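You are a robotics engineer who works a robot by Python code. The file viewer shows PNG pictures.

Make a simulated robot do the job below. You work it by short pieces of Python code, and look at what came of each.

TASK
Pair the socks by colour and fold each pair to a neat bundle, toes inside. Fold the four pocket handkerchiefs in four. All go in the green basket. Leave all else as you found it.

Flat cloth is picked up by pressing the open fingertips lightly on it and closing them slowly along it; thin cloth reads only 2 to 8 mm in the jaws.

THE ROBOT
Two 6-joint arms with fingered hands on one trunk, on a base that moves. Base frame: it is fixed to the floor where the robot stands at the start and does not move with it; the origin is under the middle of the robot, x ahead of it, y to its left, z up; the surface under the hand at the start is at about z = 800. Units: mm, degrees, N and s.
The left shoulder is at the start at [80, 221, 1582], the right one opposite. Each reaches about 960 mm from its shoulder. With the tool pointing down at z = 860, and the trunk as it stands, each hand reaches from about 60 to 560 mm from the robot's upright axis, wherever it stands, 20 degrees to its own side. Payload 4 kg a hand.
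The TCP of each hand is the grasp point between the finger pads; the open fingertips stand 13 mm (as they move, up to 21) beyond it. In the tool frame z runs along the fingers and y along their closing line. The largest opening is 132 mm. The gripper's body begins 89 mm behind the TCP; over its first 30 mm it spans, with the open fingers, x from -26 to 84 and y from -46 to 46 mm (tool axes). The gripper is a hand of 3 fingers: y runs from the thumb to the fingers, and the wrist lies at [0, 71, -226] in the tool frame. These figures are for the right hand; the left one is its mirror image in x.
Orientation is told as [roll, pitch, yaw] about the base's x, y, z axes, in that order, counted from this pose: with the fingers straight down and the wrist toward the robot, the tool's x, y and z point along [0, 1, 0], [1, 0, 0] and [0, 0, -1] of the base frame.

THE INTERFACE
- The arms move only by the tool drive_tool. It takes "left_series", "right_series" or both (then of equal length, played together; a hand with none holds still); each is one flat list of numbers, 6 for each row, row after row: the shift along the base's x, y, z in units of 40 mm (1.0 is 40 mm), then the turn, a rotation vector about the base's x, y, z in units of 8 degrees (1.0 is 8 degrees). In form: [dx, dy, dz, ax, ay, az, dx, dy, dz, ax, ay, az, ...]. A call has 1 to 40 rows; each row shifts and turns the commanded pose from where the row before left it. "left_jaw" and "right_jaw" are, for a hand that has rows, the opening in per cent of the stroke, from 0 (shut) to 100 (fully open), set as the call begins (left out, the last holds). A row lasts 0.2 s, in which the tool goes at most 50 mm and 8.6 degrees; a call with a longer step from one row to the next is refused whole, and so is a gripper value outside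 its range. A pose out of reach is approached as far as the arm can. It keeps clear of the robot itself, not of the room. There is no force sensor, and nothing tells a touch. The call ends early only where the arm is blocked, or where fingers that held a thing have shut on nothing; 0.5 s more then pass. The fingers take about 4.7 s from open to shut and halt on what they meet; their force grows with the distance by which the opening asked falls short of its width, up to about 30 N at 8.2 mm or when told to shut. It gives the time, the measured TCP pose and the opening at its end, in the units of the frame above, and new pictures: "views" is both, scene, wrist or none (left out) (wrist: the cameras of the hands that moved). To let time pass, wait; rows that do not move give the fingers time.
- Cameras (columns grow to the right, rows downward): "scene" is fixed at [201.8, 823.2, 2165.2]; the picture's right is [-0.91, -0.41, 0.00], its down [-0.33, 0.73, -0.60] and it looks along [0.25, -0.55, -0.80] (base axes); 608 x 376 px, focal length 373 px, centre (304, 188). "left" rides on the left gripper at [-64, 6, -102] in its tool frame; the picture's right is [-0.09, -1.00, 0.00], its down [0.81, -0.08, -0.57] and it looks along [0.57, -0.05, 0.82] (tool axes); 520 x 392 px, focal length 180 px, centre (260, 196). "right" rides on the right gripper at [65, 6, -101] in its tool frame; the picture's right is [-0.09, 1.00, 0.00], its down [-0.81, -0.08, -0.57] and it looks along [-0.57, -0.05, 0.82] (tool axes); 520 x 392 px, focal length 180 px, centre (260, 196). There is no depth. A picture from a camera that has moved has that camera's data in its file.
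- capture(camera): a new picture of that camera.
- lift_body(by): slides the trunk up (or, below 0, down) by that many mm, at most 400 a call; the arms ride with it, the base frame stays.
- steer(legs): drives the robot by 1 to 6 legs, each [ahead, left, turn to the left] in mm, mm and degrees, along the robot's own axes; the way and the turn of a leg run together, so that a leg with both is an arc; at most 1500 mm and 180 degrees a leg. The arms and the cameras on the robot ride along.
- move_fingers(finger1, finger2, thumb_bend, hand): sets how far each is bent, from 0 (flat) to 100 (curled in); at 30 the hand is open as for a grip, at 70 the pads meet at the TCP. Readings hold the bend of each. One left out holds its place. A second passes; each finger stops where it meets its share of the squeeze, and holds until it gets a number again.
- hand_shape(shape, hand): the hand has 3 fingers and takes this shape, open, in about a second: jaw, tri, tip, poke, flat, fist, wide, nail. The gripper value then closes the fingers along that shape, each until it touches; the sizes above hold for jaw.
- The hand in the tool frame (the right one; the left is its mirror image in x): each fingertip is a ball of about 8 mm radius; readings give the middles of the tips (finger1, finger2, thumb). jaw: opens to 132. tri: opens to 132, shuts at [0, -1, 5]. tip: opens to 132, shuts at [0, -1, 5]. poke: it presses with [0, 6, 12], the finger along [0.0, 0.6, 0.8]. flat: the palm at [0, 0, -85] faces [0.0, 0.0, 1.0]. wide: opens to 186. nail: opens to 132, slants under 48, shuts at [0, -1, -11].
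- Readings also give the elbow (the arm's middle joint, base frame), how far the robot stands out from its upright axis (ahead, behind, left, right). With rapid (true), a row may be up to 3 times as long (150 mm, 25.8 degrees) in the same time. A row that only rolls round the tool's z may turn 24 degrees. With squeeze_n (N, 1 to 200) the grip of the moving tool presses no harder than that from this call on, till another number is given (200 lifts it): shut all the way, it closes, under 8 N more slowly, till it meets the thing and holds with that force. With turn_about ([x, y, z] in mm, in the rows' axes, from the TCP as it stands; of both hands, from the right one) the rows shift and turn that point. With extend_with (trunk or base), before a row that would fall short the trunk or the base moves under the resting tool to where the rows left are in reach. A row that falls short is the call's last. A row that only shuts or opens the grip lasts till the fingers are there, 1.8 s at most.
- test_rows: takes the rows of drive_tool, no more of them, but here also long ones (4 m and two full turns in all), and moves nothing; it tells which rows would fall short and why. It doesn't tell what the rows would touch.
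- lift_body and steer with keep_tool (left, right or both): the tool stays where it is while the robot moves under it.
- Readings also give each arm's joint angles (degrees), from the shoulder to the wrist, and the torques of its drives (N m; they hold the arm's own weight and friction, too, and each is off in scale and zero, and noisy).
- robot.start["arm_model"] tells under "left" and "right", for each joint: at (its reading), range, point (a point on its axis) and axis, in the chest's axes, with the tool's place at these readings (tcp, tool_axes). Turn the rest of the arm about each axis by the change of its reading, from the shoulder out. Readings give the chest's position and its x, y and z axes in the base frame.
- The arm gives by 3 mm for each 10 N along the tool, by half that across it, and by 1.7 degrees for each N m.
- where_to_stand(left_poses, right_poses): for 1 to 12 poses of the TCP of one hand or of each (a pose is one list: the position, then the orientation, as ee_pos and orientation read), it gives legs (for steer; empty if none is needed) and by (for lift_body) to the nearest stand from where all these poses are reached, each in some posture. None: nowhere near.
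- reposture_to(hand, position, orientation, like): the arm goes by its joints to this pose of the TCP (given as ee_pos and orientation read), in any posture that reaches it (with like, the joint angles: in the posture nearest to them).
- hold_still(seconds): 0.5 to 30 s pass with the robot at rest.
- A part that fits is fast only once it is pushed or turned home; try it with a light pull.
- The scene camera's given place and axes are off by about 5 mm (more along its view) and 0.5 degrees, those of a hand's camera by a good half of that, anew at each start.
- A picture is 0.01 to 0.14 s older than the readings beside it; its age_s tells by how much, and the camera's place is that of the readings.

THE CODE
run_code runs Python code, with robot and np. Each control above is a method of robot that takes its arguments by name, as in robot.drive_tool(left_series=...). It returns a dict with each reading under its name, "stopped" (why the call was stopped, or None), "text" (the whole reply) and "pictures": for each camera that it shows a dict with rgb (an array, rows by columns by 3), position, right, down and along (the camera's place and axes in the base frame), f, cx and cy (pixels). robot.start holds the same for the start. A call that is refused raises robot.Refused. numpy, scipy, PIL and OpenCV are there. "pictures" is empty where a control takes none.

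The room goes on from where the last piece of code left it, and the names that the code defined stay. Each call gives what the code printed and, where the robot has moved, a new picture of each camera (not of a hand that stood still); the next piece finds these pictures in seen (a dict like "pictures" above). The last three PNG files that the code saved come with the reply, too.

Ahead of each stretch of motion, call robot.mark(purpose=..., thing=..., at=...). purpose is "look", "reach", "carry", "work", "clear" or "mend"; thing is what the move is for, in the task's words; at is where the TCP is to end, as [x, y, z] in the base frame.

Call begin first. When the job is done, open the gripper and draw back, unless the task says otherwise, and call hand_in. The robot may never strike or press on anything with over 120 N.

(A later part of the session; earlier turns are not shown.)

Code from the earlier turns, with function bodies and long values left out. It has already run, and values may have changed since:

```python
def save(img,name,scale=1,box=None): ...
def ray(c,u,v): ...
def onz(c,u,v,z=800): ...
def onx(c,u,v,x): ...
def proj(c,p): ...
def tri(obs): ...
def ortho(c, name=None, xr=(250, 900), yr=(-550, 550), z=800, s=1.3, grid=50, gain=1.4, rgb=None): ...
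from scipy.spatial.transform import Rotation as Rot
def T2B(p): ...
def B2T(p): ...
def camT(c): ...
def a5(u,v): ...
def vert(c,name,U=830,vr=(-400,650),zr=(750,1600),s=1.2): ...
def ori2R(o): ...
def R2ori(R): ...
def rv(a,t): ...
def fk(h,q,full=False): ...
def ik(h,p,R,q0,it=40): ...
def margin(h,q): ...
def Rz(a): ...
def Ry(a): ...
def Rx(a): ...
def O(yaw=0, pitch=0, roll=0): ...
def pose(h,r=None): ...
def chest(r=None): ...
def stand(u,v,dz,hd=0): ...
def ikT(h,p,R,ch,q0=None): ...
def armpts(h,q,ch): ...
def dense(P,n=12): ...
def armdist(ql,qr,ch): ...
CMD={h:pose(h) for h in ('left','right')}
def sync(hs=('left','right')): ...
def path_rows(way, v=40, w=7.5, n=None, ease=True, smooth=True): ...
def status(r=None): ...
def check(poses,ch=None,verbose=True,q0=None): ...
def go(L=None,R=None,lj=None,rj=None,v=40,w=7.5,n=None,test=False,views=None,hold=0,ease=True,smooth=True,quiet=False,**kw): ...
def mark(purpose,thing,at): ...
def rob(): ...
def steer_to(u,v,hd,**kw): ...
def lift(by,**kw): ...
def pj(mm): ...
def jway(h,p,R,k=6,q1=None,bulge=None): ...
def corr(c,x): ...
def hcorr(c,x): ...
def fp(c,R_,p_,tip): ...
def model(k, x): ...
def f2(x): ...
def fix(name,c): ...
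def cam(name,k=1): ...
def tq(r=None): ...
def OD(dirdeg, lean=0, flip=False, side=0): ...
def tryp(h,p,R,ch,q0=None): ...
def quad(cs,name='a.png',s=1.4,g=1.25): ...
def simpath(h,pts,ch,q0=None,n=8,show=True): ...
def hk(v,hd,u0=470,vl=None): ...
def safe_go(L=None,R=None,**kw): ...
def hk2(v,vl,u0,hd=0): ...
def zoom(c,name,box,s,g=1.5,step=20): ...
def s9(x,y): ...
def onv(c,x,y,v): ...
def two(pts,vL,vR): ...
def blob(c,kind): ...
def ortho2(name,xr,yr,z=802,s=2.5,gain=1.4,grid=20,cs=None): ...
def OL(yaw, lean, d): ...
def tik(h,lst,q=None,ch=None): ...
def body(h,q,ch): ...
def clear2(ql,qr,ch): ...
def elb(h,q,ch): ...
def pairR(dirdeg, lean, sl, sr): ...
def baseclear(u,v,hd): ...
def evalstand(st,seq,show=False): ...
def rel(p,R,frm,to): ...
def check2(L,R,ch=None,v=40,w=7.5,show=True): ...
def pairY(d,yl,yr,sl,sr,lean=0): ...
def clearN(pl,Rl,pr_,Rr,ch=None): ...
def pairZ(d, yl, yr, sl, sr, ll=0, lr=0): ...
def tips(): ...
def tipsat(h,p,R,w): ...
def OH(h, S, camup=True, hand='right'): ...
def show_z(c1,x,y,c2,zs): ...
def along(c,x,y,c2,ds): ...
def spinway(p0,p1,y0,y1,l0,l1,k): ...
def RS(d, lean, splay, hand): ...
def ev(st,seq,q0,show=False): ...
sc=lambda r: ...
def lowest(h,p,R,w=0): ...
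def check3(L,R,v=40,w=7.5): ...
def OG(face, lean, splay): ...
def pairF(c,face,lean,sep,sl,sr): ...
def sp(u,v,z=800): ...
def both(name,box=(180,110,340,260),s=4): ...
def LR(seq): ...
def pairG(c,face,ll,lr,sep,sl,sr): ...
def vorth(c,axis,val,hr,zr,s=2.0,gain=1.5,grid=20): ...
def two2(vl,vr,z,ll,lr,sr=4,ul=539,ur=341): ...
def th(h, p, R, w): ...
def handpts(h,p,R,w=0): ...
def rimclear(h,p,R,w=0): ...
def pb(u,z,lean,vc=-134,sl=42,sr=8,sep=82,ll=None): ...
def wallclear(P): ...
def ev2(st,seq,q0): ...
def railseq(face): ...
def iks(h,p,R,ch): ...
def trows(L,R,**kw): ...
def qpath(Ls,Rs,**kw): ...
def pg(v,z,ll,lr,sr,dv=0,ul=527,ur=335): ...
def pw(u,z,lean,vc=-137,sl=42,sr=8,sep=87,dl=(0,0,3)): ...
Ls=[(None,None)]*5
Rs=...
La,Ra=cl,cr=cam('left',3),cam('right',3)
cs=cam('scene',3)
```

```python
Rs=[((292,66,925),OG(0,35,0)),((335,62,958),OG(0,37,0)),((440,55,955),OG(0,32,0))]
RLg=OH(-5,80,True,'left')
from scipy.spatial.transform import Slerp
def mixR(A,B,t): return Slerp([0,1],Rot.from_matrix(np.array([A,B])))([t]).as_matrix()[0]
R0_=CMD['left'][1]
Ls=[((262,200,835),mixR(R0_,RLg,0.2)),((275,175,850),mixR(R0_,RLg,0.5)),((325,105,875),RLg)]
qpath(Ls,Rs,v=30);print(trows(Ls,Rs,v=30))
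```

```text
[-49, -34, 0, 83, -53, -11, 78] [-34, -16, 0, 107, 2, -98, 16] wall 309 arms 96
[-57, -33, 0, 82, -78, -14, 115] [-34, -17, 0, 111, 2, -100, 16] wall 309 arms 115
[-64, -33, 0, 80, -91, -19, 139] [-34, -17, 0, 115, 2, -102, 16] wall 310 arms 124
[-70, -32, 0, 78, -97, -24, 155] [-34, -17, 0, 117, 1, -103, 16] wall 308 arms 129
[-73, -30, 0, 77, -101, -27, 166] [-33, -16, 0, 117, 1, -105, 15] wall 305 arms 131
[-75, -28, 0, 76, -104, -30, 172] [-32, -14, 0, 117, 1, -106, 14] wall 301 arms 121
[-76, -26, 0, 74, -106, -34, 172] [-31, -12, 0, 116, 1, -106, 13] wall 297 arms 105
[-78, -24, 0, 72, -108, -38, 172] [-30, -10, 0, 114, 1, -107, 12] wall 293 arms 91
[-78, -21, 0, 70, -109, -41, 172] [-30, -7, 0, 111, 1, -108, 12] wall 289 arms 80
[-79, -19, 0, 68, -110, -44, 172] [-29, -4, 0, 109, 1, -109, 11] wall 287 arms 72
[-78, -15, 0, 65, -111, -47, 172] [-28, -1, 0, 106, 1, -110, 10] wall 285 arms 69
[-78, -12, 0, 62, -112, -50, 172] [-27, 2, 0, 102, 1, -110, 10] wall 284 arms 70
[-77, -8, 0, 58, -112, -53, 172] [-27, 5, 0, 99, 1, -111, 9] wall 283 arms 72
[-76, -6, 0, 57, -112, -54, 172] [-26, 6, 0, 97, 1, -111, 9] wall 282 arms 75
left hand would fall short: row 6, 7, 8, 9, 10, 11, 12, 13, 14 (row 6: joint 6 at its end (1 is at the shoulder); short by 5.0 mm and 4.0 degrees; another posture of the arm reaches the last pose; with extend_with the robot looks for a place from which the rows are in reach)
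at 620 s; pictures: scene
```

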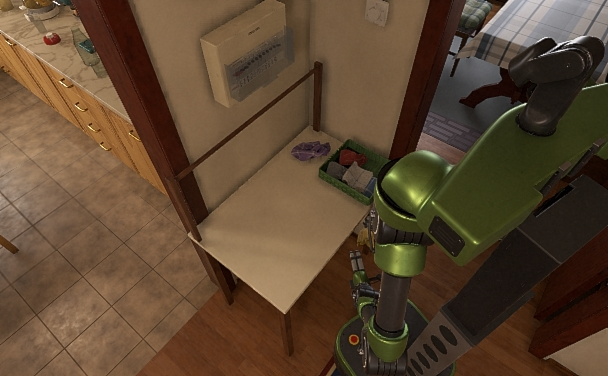

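```python
Rs=[((292,60,925),OG(-12,35,0)),((335,45,958),OG(-32,37,0)),((425,30,957),OG(-55,33,0))]
RLg=OH(-60,78,True,'left')
Ls=[((280,215,860),mixR(R0_,RLg,0.25)),((325,200,890),mixR(R0_,RLg,0.6)),((392,150,888),RLg)]
qpath(Ls,Rs,v=30);print(trows(Ls,Rs,v=30))
print([handpts('left',*x,46)[:,2].min().round() for x in Ls])
```

```text
[-37, -35, 0, 86, 10, -9, 5] [-34, -16, 0, 107, 2, -98, 18] wall 310 arms 94
[-16, -37, 0, 90, 56, -25, -49] [-35, -16, 0, 111, 3, -100, 23] wall 313 arms 108
[0, -37, 0, 92, 58, -42, -56] [-35, -17, 0, 114, 3, -101, 28] wall 317 arms 117
[8, -36, 0, 94, 58, -54, -55] [-36, -16, 0, 116, 3, -103, 34] wall 320 arms 119
[12, -34, 0, 95, 58, -63, -51] [-36, -15, 0, 116, 3, -104, 39] wall 318 arms 115
[14, -31, 0, 94, 59, -70, -46] [-36, -12, 0, 115, 3, -105, 44] wall 313 arms 112
[15, -28, 0, 92, 61, -76, -41] [-35, -10, 0, 113, 3, -105, 49] wall 309 arms 111
[15, -25, 0, 89, 65, -80, -36] [-34, -6, 0, 110, 3, -106, 53] wall 305 arms 108
[14, -21, 0, 85, 69, -83, -32] [-33, -3, 0, 107, 4, -106, 58] wall 300 arms 99
[13, -17, 0, 80, 73, -85, -27] [-32, 2, 0, 102, 5, -106, 62] wall 296 arms 90
[11, -13, 0, 75, 78, -87, -23] [-30, 6, 0, 97, 6, -106, 66] wall 292 arms 80
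[10, -11, 0, 72, 81, -87, -22] [-30, 8, 0, 94, 7, -105, 68] wall 290 arms 75
left hand would fall short: row 1, 2 (row 1: the arm can't take that pose from this posture; short by 6.0 mm and 3.0 degrees; another posture of the arm reaches the last pose; with extend_with the robot looks for a place from which the rows are in reach)
[np.float64(812.0), np.float64(865.0), np.float64(875.0)]
at 620 s; pictures: scene
```

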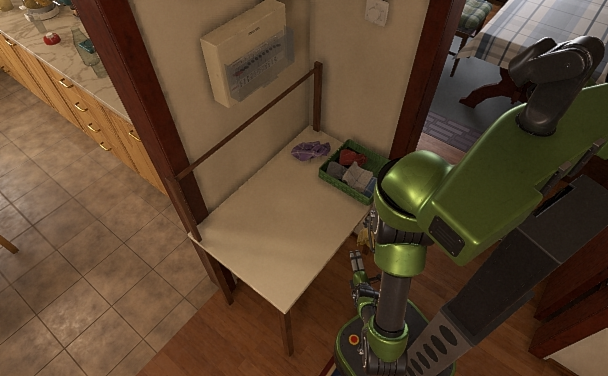

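```python
Rs=[((292,64,895),OG(-4,33,0)),((294,58,935),OG(-14,35,0)),((340,45,960),OG(-32,37,0)),((425,30,957),OG(-52,33,0))]
RLg=OH(-56,78,True,'left');Rm_=OG(0,66,-45)
Ls=[((274,205,850),Rm_),((295,210,880),mixR(Rm_,RLg,0.25)),((335,195,900),mixR(Rm_,RLg,0.6)),((385,152,890),RLg)]
print(trows(Ls,Rs,v=30));check3(Ls,Rs,v=30)
mark('mend','yellow handkerchief',(385,152,890))
r=safe_go(Ls,Rs,v=30,lj=34,hold=2)
La,Ra=cl,cr=cam('left',3),cam('right',3);cs=cam('scene',3)
quad([cl,cr],'a.png',g=1.4);zoom(cs,'b.png',(300,170,390,260),9,1.5,10)
```

```text
left hand would fall short: row 1, 6, 7, 8, 9 (row 1: the arm can't take that pose from this posture; short by 5.0 mm and 3.0 degrees; another posture of the arm reaches the last pose; with extend_with the robot looks for a place from which the rows are in reach)
[88, 92, 99, 99, 96, 95, 95, 95, 98, 94, 86, 79, 77] [18, 16, 14, 13, 12, 10, 9, 9, 9, 8, 8, 9, 9]
check rows 13 err {'left': np.float64(0.3), 'right': np.float64(0.0)} margin {'left': 28, 'right': 8} armdist 142 {'left': [8, -14, 0, 75, 83, -83, -21], 'right': [-30, 8, 0, 95, 7, -106, 65]}
NOT MOVED
 left hand would fall short: row 1, 6, 7, 8, 9 (row 1: the arm can't take that pose from this posture; short by 5.0 mm and 3.0 degrees; another posture of the arm reaches the last pose; with extend_with the robot looks for a place from which the rows are in reach)
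left fingertips at the last pose, as now bent (base frame): [[431.0, 56.0, 902.0], [429.0, 61.0, 878.0], [393.0, 46.0, 890.0]]
right fingertips at the last pose, as now bent (base frame): [[434.0, -74.0, 956.0], [412.0, -84.0, 958.0], [418.0, -69.0, 952.0]]
Traceback (most recent call last):
  File "code252", line 6, in <module>
    r=safe_go(Ls,Rs,v=30,lj=34,hold=2)
  File "code54", line 9, in safe_go
    check(poses);print('NOT MOVED\n',t);raise RuntimeError('short')
                                        ^^^^^^^^^^^^^^^^^^^^^^^^^^^
RuntimeError: short
at 620 s; pictures: scene
```

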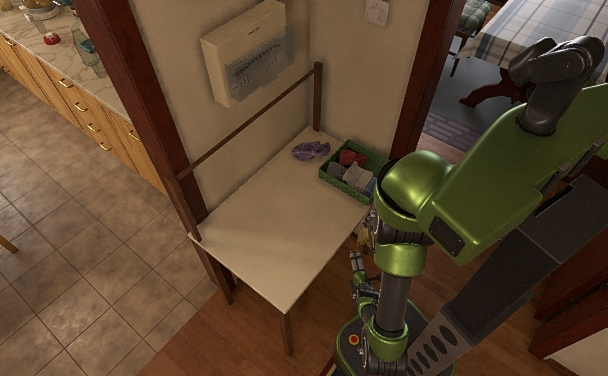

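```python
Lj=jway('left',np.array([385,152,890.]),RLg,k=4,q1=np.array([8,-14,0,75,83,-83,-21.]),bulge=[0,4,0,8,0,0,0])
print([p.round() for p,_ in Lj],[ (handpts('left',*x,46)[:,2]-handpts('left',*x,46)[:,3]).min().round() for x in Lj])
print(trows(Lj,Rs,v=30));print(trows(Lj,None,v=30));check3(Lj,Rs,v=30)
print(robot.test_rows(left_series=[0,0,0.25,0,0,0]*4)['text'][:300])
```

```text
[array([353., 189., 826.]), array([388., 166., 825.]), array([386., 148., 838.]), array([385., 152., 890.])] [np.float64(767.0), np.float64(786.0), np.float64(816.0), np.float64(868.0)]
every row is in reach
every row is in reach
[90, 85, 74, 70, 73, 72, 73, 71, 71, 69, 73, 81, 82, 77] [18, 17, 16, 15, 14, 12, 11, 10, 9, 9, 8, 8, 9, 9]
every row is in reach
left fingertips at the last pose, as now bent (base frame): [[304.0, 119.0, 891.0], [324.0, 132.0, 887.0], [306.0, 128.0, 851.0]]
at 620 s; pictures: scene
```

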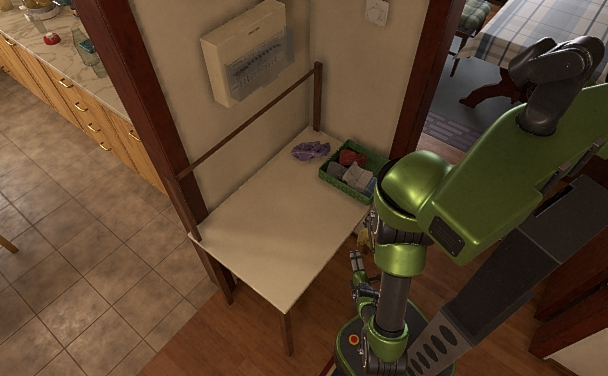

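```python
def tableclear(h,way,w,**kw):
    rows,poses=path_rows({h:way},kw.get('v',30),kw.get('w_',7.5));m=999
    for p,R in poses[h]:
        P=handpts(h,p,R,w);u,v,z,r=P.T
        d=np.sqrt(np.maximum(349-u,0)**2+np.maximum(z-801.5,0)**2+np.maximum(776-z,0)**2+np.maximum(v-531,0)**2)-r;m=min(m,d.min())
    return round(m)
Ls=[((318,195,875),Lj[0][1]),((365,178,890),Lj[1][1]),((380,160,892),Lj[2][1]),Lj[3]]
print(trows(Ls,Rs,v=30),tableclear('left',Ls,46));check3(Ls,Rs,v=30)
```

```text
every row is in reach 51
[82, 75, 52, 35, 25, 23, 25, 27, 29, 36, 52, 71, 76, 77] [18, 17, 16, 15, 14, 12, 11, 10, 9, 9, 8, 8, 9, 9]
at 620 s; pictures: scene
```

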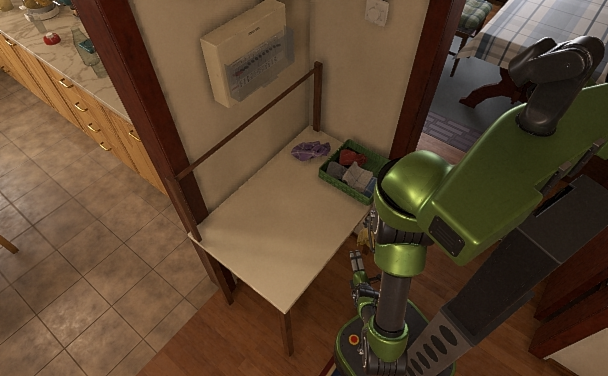

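```python
mark('mend','yellow handkerchief',(385,152,890))
r=safe_go(Ls,Rs,v=30,lj=34,hold=2)
La,Ra=cl,cr=cam('left',3),cam('right',3);cs=cam('scene',3)
quad([cl,cr],'a.png',g=1.4);zoom(cs,'b.png',(300,170,390,260),9,1.5,10)
```

```text
t 623.9 stopped None
  left [385.  151.6 891.5] err [-0.  -0.4  1.5] rot err 0.3 w 44.5 bend [56.0, 56.0, 57.0] q [12, -14, 0, 75, 82, -86, -22]
  right [424.4  29.5 959.3] err [-0.6 -0.5  2.3] rot err 0.4 w 0.0 bend [71.0, 71.0, 70.0] q [-32, 8, 0, 95, 6, -106, 67]
at 624 s; pictures: scene, right, left, a.png, b.png
```

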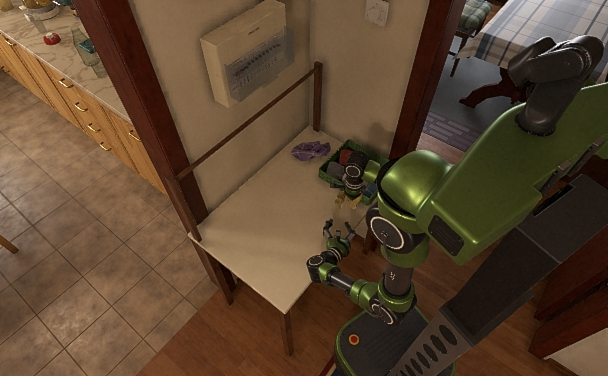

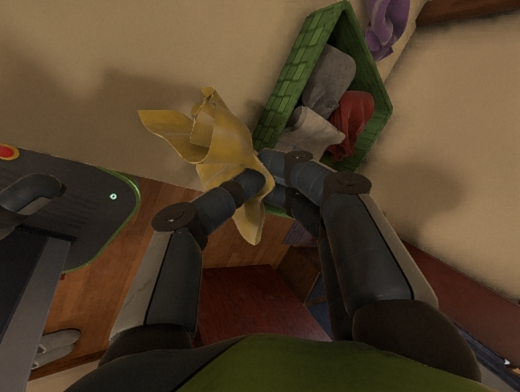

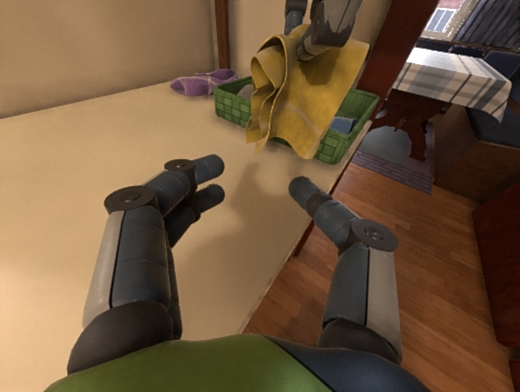

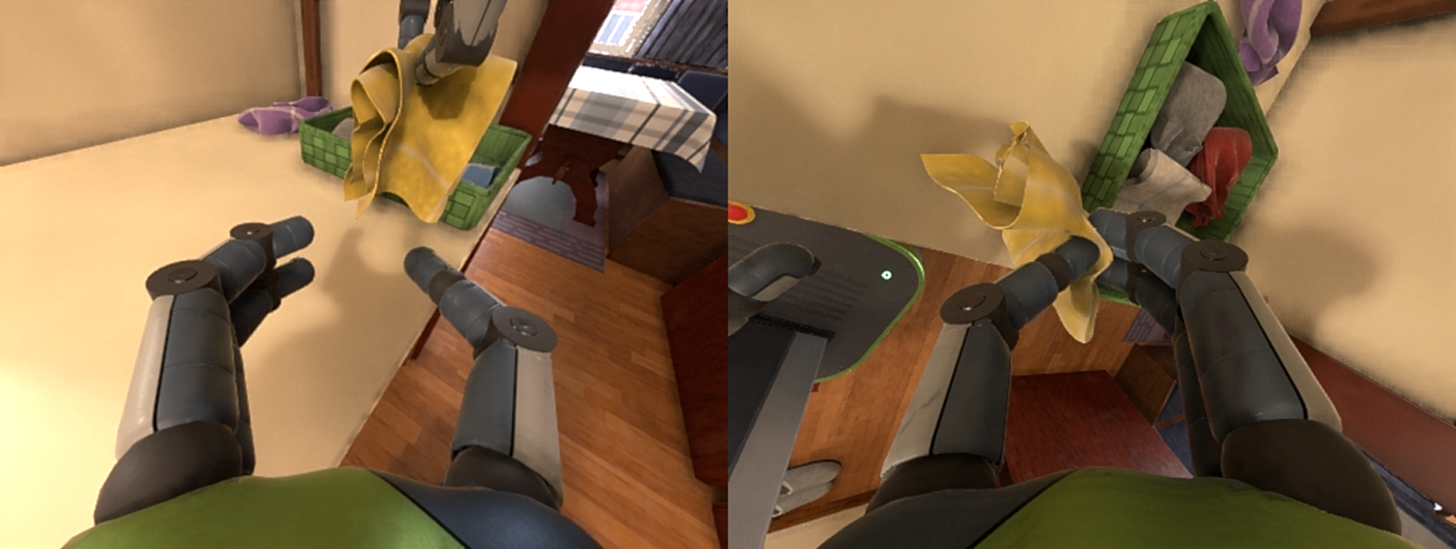

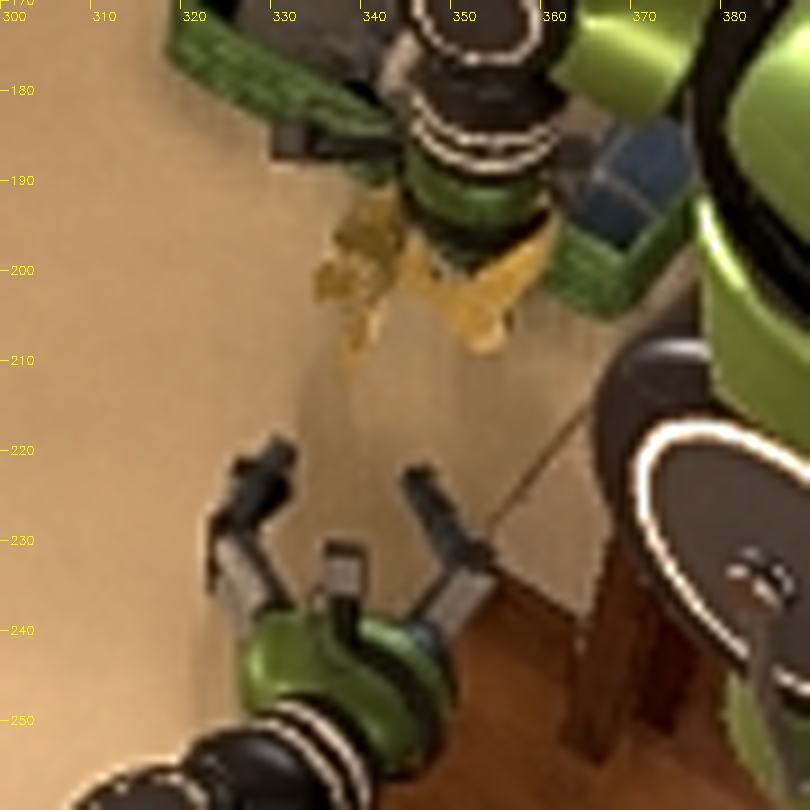

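```python
zoom(cl,'a.png',(230,30,330,170),7,1.5,10);zoom(cr,'b.png',(125,75,265,205),7,1.7,10)
print(tri([(cl,255,157.5),(cr,137.5,110.5)]),tri([(cl,255,157.5),(cr,137.5,110.5),(cs,338.3,212)]))
def epi(ca,px,cb,zs): return [(onz(ca,*px,z).round().tolist(),proj(cb,onz(ca,*px,z))[0].round(0).tolist()) for z in zs]
print(epi(cr,(153,131),cl,(870,880,890,900)));print(epi(cr,(170,110),cl,(840,850,860,870)))
```

```text
(array([426.297357  ,  94.65090291, 864.8659124 ]), [np.float64(1.1078432462221321), np.float64(1.1078432462221621)]) (array([426.51062758,  93.61176463, 866.01743577]), [np.float64(1.5462134812429056), np.float64(1.9375933880534422), np.float64(2.4489906277368094)])
[([417.0, 82.0, 870.0], [268.0, 152.0]), ([419.0, 83.0, 880.0], [267.0, 143.0]), ([420.0, 85.0, 890.0], [267.0, 134.0]), ([421.0, 86.0, 900.0], [266.0, 125.0])]
[([439.0, 70.0, 840.0], [256.0, 161.0]), ([439.0, 72.0, 850.0], [256.0, 155.0]), ([439.0, 74.0, 860.0], [256.0, 149.0]), ([439.0, 76.0, 870.0], [255.0, 142.0])]
at 624 s; pictures: a.png, b.png
```

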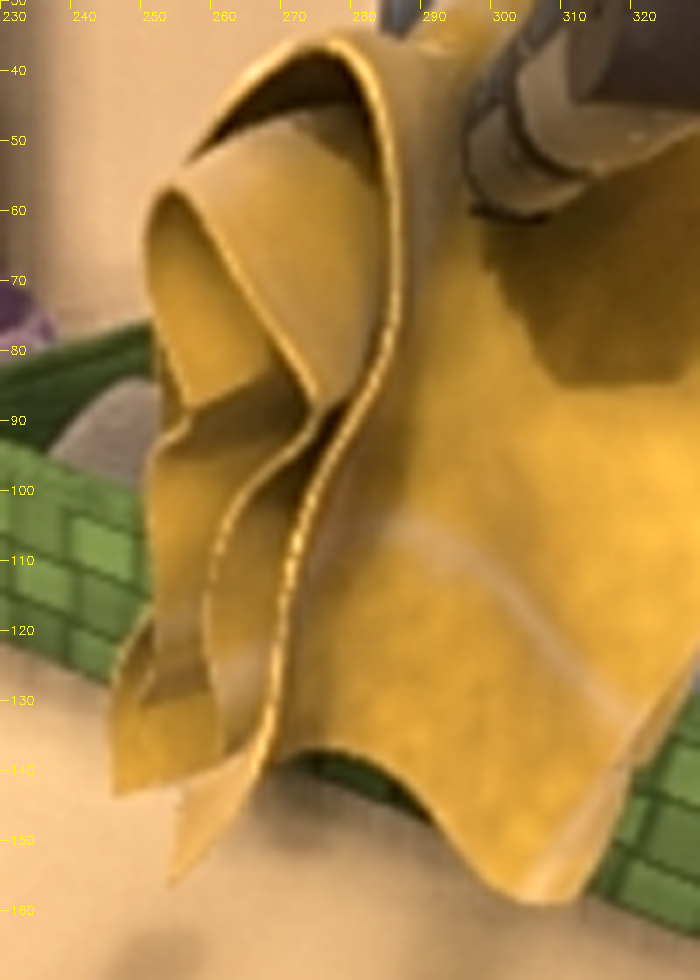

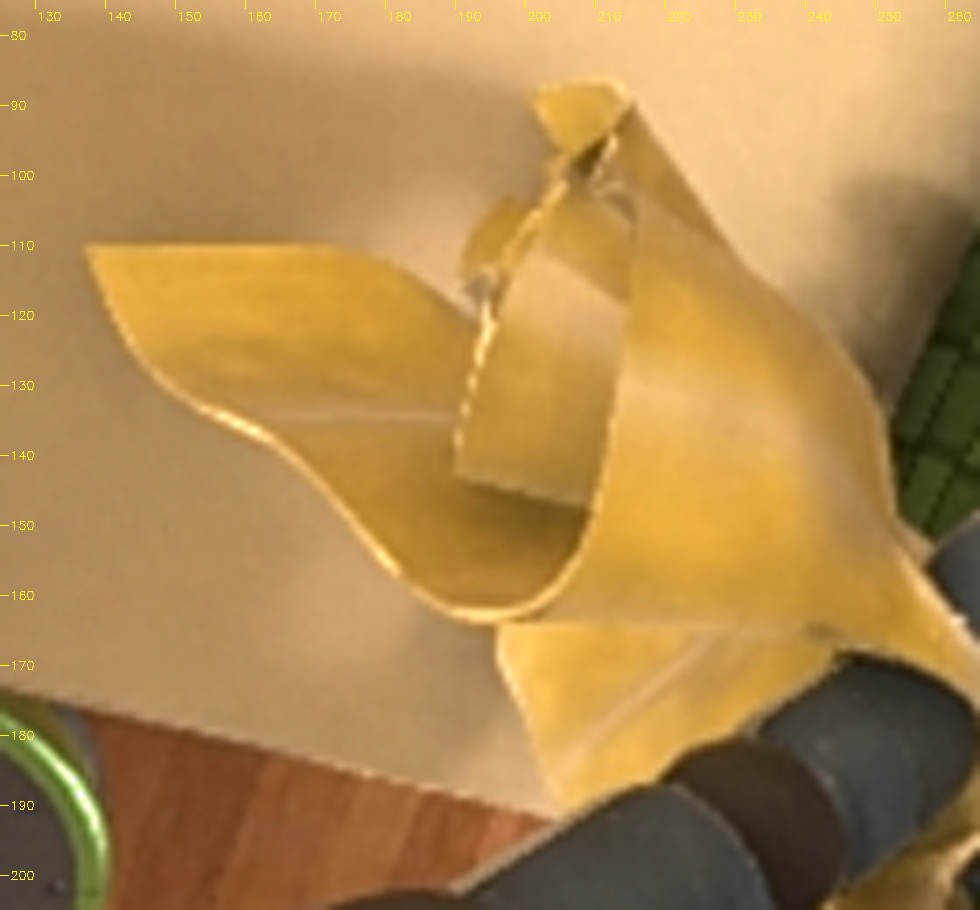

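```python
g=np.array([427,81,877.5])
Ls=[(g-RLg[:,2]*40,RLg),(g,RLg)]
check3(Ls,[(None,None)]*2,v=20)
mark('mend','yellow handkerchief',g)
r=safe_go(Ls,None,v=20,lj=26)
La,Ra=cl,cr=cam('left',2),cam('right',2)
zoom(cl,'a.png',(190,60,350,230),6,1.5,10);zoom(cr,'b.png',(95,55,265,205),6,1.7,10)
```

```text
[71, 62, 56, 53, 42, 37] [9, 9, 9, 9, 9, 9]
t 625.8 stopped None
  left [426.9  81.3 878.5] err [-0.1  0.3  1. ] rot err 0.3 w 36.5 bend [60.0, 60.0, 59.0] q [-2, -5, 0, 63, 89, -74, -23]
  right [424.6  29.5 959.1] err [-0.4 -0.5  2.1] rot err 0.4 w 0.0 bend [71.0, 71.0, 70.0] q [-32, 8, 0, 95, 6, -106, 67]
at 626 s; pictures: scene, left, a.png, b.png
```

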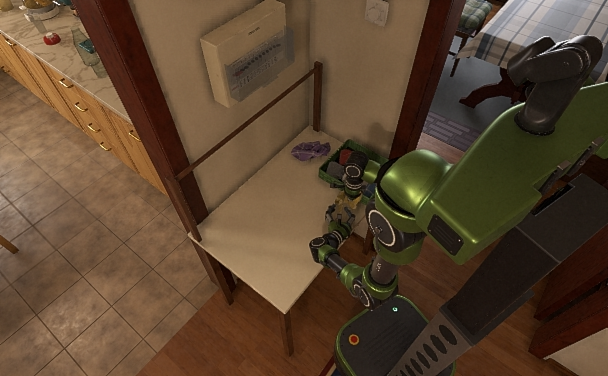

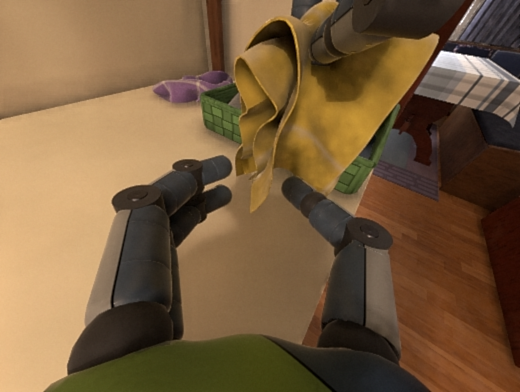

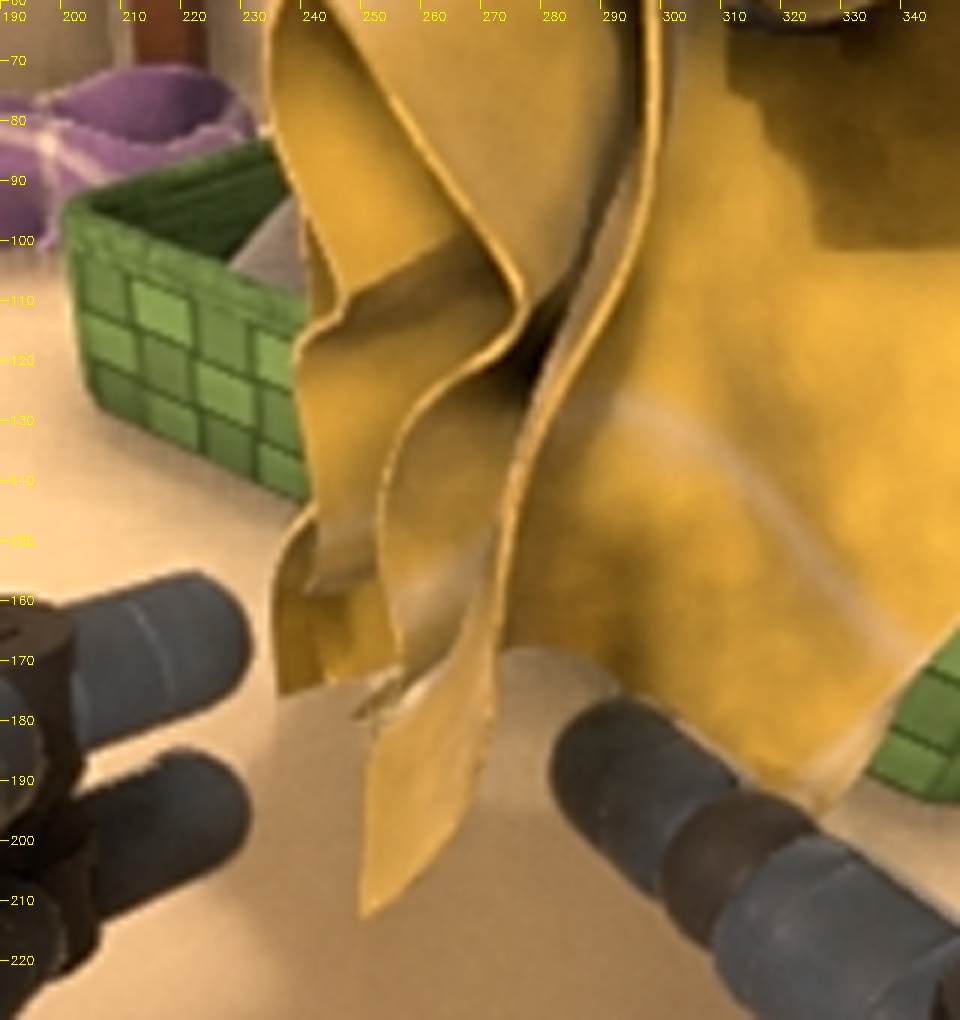

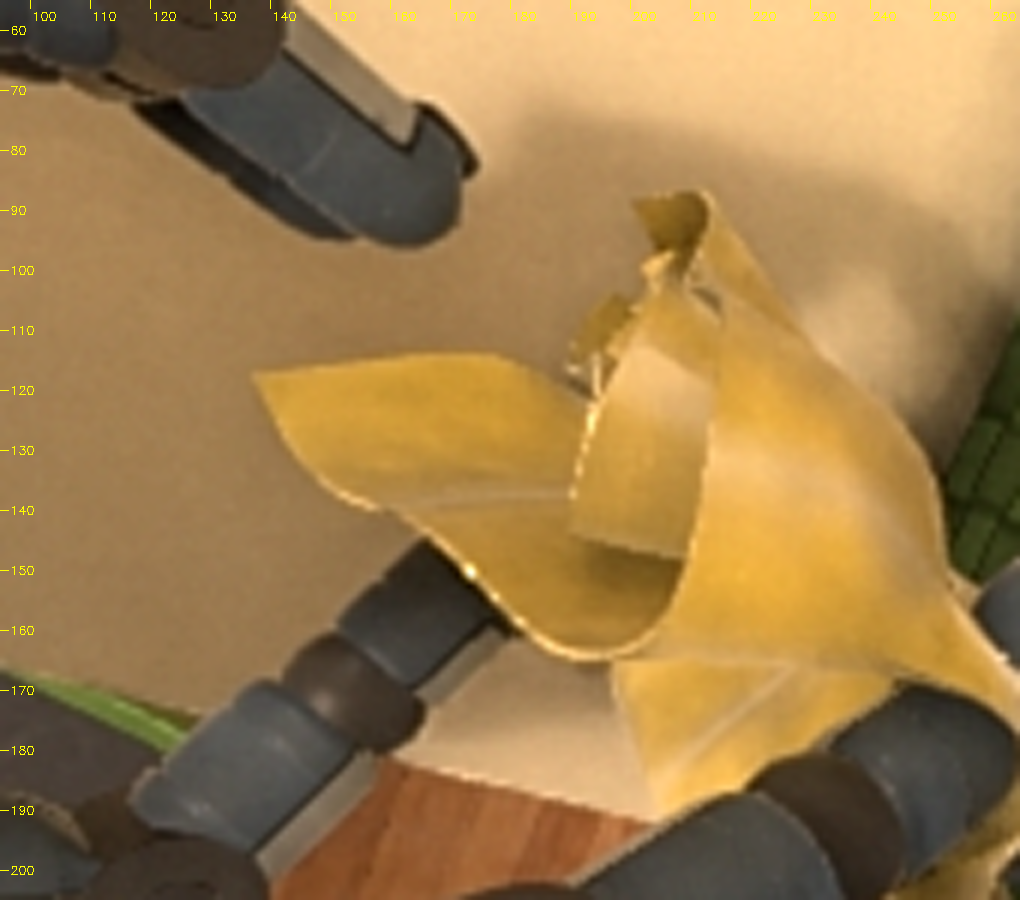

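```python
r=go([(g+RLg[:,2]*1,RLg)],None,lj=0,n=1,hold=6);tips()
La,Ra=cl,cr=cam('left',2),cam('right',2)
zoom(cl,'a.png',(190,100,350,230),5,1.5,10)
ch=chest()
def sols(h,p,R,ch=None):
    ch=ch or chest();out=[]
    for q5 in(-150,-100,-50,0,50,100,150):
        for q7 in(-150,-60,60,150):
            q,e=ikT(h,np.array(p,float),R,ch,np.array([-15,10,0,90,q5,-60,q7],float))
            if e<1 and q[5]<0 and not any(np.abs(q-o).max()<3 for o in out): out.append(q)
    return out
for hd in(-60,-40,-20,0,20):
    print(hd,[[q.round().astype(int).tolist() for q in sols('left',(450,120,1170),OH(hd,S,False,'left'))] for S in(60,85)],'| R',[q.round().astype(int).tolist() for q in sols('right',(420,120,960),OH(hd,78,True,'right'))])
for hd in(40,60,80): print(hd,'| R',[q.round().astype(int).tolist() for q in sols('right',(420,120,960),OH(hd,78,True,'right'))])
```

```text
t 629.5 stopped None
  left [427.6  79.7 878. ] err [ 0.  -0.5  0.7] rot err 0.3 w 0.0 bend [72.0, 72.0, 70.0] q [-2, -4, 0, 63, 89, -74, -23]
  right [424.6  29.6 959.1] err [-0.4 -0.4  2.1] rot err 0.4 w 0.0 bend [71.0, 71.0, 70.0] q [-32, 8, 0, 95, 6, -106, 67]
left [[-11.6, 0.7, 6.6], [11.5, 4.8, 5.0], [-0.3, -6.4, 4.4]] [[433.1, 72.7, 887.9], [433.0, 80.4, 865.7], [424.7, 72.5, 877.3]]
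right [[12.4, 6.4, 6.9], [-11.9, 4.7, 4.6], [-0.2, -6.3, 4.1]] [[440.0, 30.1, 956.8], [419.2, 17.1, 957.8], [422.5, 31.8, 952.2]]
-60 [[[-22, -16, 0, 137, -27, -58, -86]], [[-20, -25, 0, 127, -50, -24, -45]]] | R [[-63, 7, 0, 65, -89, -63, -157]]
-40 [[[-38, -12, 0, 134, -55, -78, -62]], [[-39, -21, 0, 125, -78, -60, -21]]] | R [[-60, -5, 0, 80, -95, -41, -158]]
-20 [[[-47, -4, 0, 125, -70, -100, -51]], [[-50, -11, 0, 116, -86, -90, -19]]] | R [[-49, -14, 0, 88, -125, -13, -135]]
0 [[], [[-53, 1, 0, 104, -92, -112, -18]]] | R [[-32, -17, 0, 90, 104, -28, -12]]
20 [[], []] | R [[-15, -13, 0, 86, 88, -62, -6]]
40 | R [[-6, -3, 0, 77, 81, -90, -8]]
60 | R [[-4, 11, 0, 61, 73, -110, -16]]
80 | R []
at 630 s; pictures: scene, left, a.png
```

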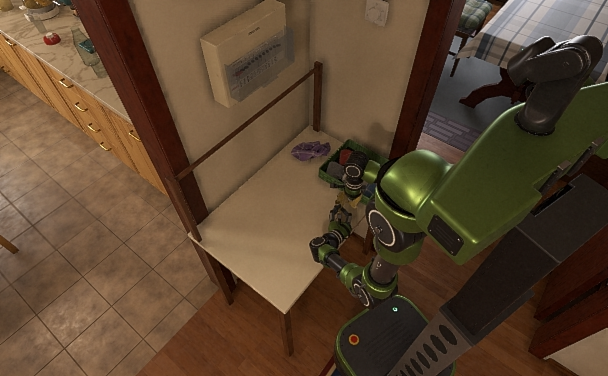

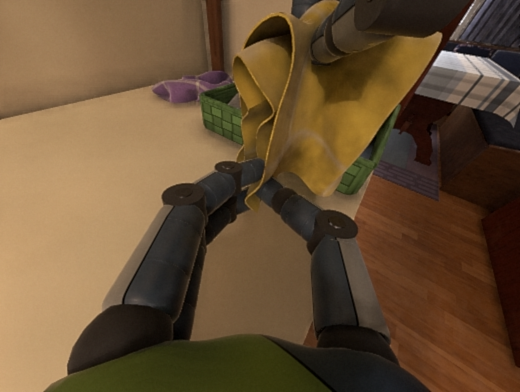

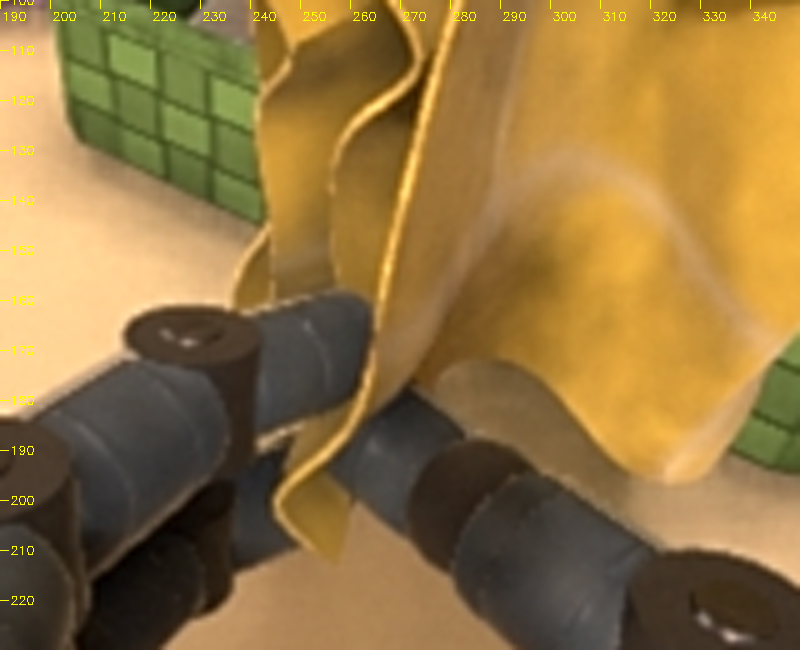

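```python
HL=OH(-35,62,False,'left');HR=OH(20,80,True,'right')
Rn=OG(-48,60,0)
Ls=[((425,105,915),mixR(RLg,Rn,0.45)),((435,130,1000),Rn),((450,135,1100),mixR(Rn,HL,0.5)),((465,130,1175),HL)]
Rr0=OG(-30,45,0)
Rs=[((415,-15,995),OG(-42,40,0)),((375,-50,1005),OG(-15,52,0)),((335,-20,995),mixR(OG(-15,52,0),HR,0.5)),((330,30,985),HR)]
qpath(Ls,Rs,v=36,w=8);print(trows(Ls,Rs,v=36,w=8))
```

```text
[-4, -5, 0, 66, 86, -71, -21] [-29, 7, 0, 97, 6, -106, 64] wall 286 arms 41
[-4, -7, 0, 73, 78, -70, -19] [-29, 6, 0, 99, 5, -107, 61] wall 277 arms 50
[-4, -9, 0, 79, 70, -70, -18] [-28, 5, 0, 102, 3, -108, 58] wall 268 arms 57
[-4, -10, 0, 84, 62, -70, -16] [-27, 4, 0, 104, 2, -109, 55] wall 260 arms 61
[-5, -12, 0, 89, 54, -71, -15] [-26, 3, 0, 106, 1, -109, 52] wall 253 arms 64
[-6, -13, 0, 94, 47, -72, -13] [-26, 1, 0, 108, 0, -108, 47] wall 247 arms 66
[-8, -14, 0, 99, 39, -73, -12] [-24, -2, 0, 111, -1, -106, 41] wall 240 arms 66
[-9, -15, 0, 104, 31, -74, -11] [-23, -4, 0, 113, -2, -104, 35] wall 233 arms 66
[-11, -15, 0, 108, 24, -76, -11] [-21, -7, 0, 116, -3, -102, 29] wall 227 arms 66
[-13, -16, 0, 112, 17, -78, -11] [-19, -10, 0, 118, -3, -100, 23] wall 221 arms 69
[-16, -16, 0, 115, 9, -81, -11] [-18, -13, 0, 120, -3, -97, 17] wall 218 arms 73
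[-18, -15, 0, 118, 2, -83, -12] [-15, -15, 0, 121, -1, -94, 12] wall 216 arms 79
[-21, -15, 0, 121, -4, -85, -15] [-10, -17, 0, 122, 8, -92, 10] wall 205 arms 89
[-23, -14, 0, 124, -11, -88, -18] [-6, -19, 0, 123, 16, -91, 8] wall 194 arms 99
[-25, -14, 0, 126, -17, -90, -22] [-1, -21, 0, 122, 25, -89, 6] wall 188 arms 110
[-27, -13, 0, 128, -24, -91, -27] [3, -22, 0, 121, 33, -89, 3] wall 184 arms 122
[-29, -12, 0, 129, -30, -92, -31] [6, -23, 0, 119, 41, -89, 1] wall 180 arms 135
[-31, -12, 0, 130, -36, -92, -36] [9, -23, 0, 116, 49, -89, -1] wall 178 arms 148
[-33, -11, 0, 131, -42, -90, -41] [11, -23, 0, 112, 57, -89, -3] wall 177 arms 161
[-34, -11, 0, 132, -47, -88, -46] [13, -23, 0, 108, 64, -89, -5] wall 180 arms 174
[-36, -11, 0, 132, -52, -86, -51] [13, -23, 0, 104, 71, -89, -7] wall 184 arms 188
[-37, -11, 0, 132, -56, -82, -56] [13, -23, 0, 100, 79, -89, -8] wall 190 arms 198
[-37, -11, 0, 132, -59, -80, -58] [12, -23, 0, 97, 83, -89, -9] wall 194 arms 201
every row is in reach
at 630 s; pictures: scene
```

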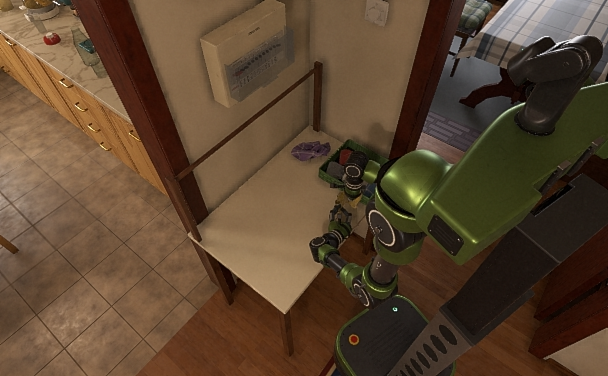

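```python
mark('mend','yellow handkerchief',(465,130,1175))
go(None,[(None,None)],rj=34,hold=2,quiet=True)
r=safe_go(Ls,Rs,v=36,w=8,hold=3)
La,Ra=cl,cr=cam('left',2),cam('right',2);cs=cam('scene',3)
quad([cl,cr],'a.png',g=1.4);zoom(cs,'b.png',(290,150,400,260),8,1.5,10)
```

```text
t 636.3 stopped None
  left [ 465.1  129.8 1176.3] err [ 0.1 -0.2  1.3] rot err 0.2 w 0.0 bend [73.0, 72.0, 71.0] q [-34, -13, 0, 134, -56, -78, -58]
  right [330.   29.5 987.4] err [ 0.  -0.5  2.4] rot err 0.4 w 46.0 bend [57.0, 56.0, 56.0] q [8, -23, 0, 98, 83, -85, -9]
at 638 s; pictures: scene, right, left, a.png, b.png
```

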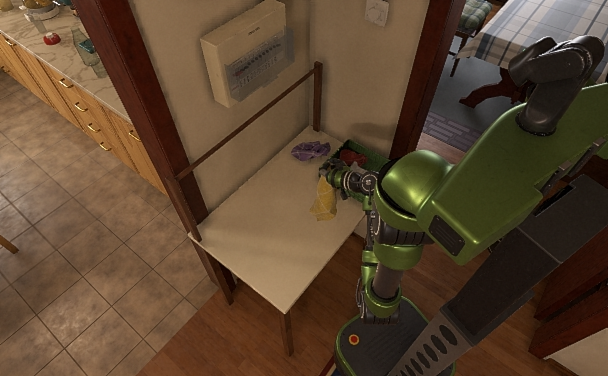

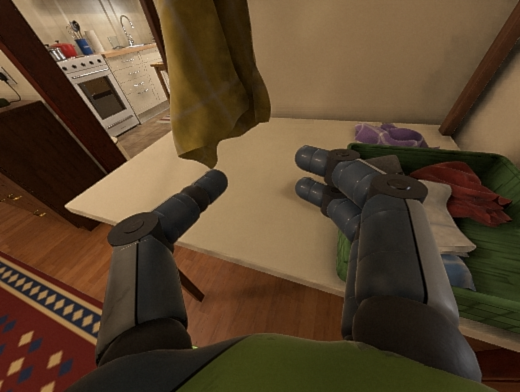

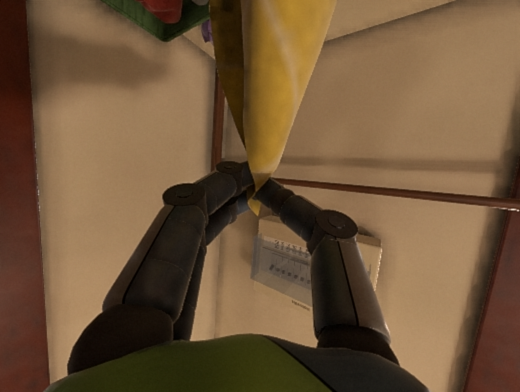

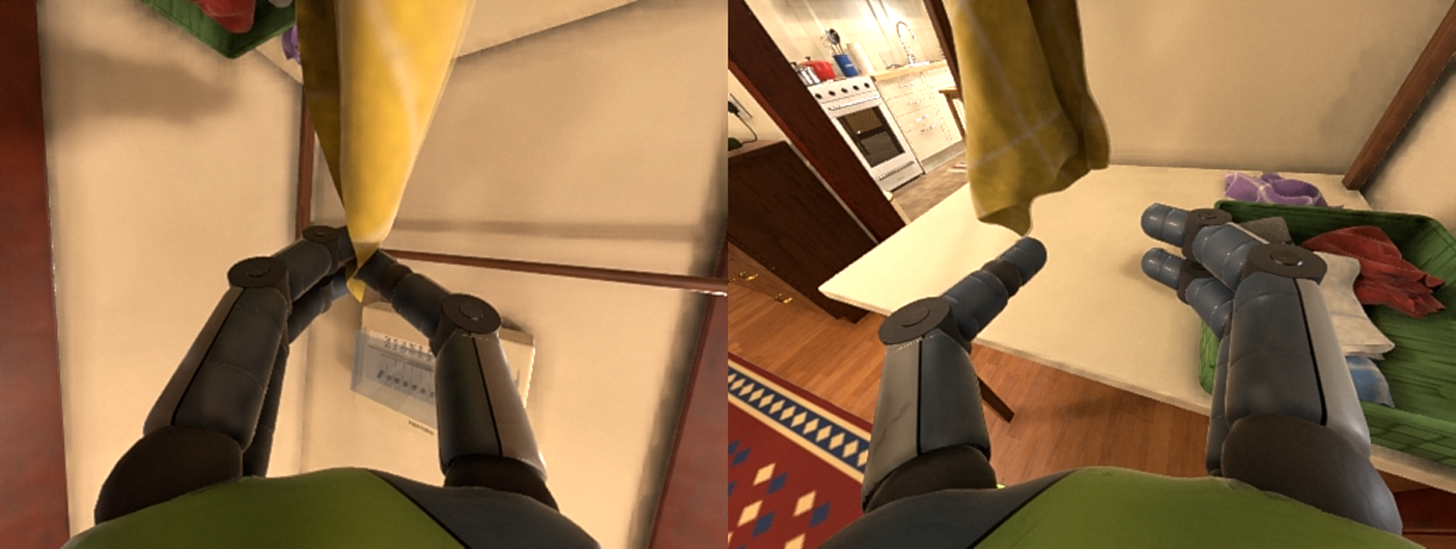

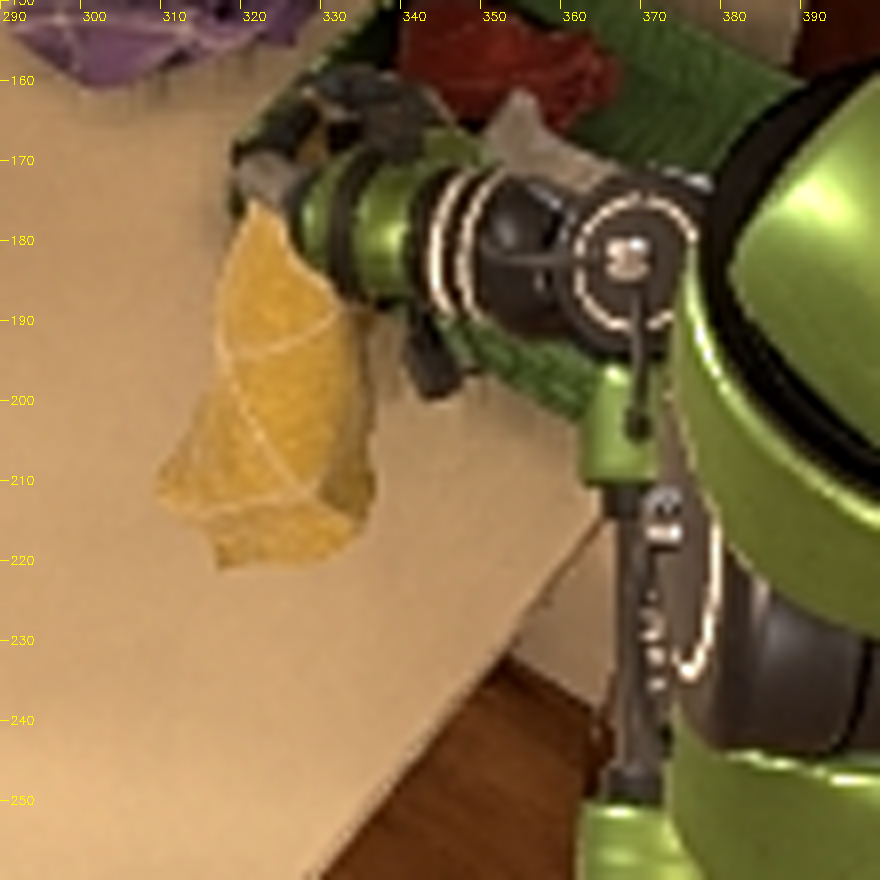

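```python
La,Ra=cl,cr=cam('left',4),cam('right',4)
zoom(cr,'a.png',(145,0,290,180),6,2.4,10);zoom(cl,'b.png',(190,0,350,200),5,1.7,10)
```

```text
at 638 s; pictures: a.png, b.png
```

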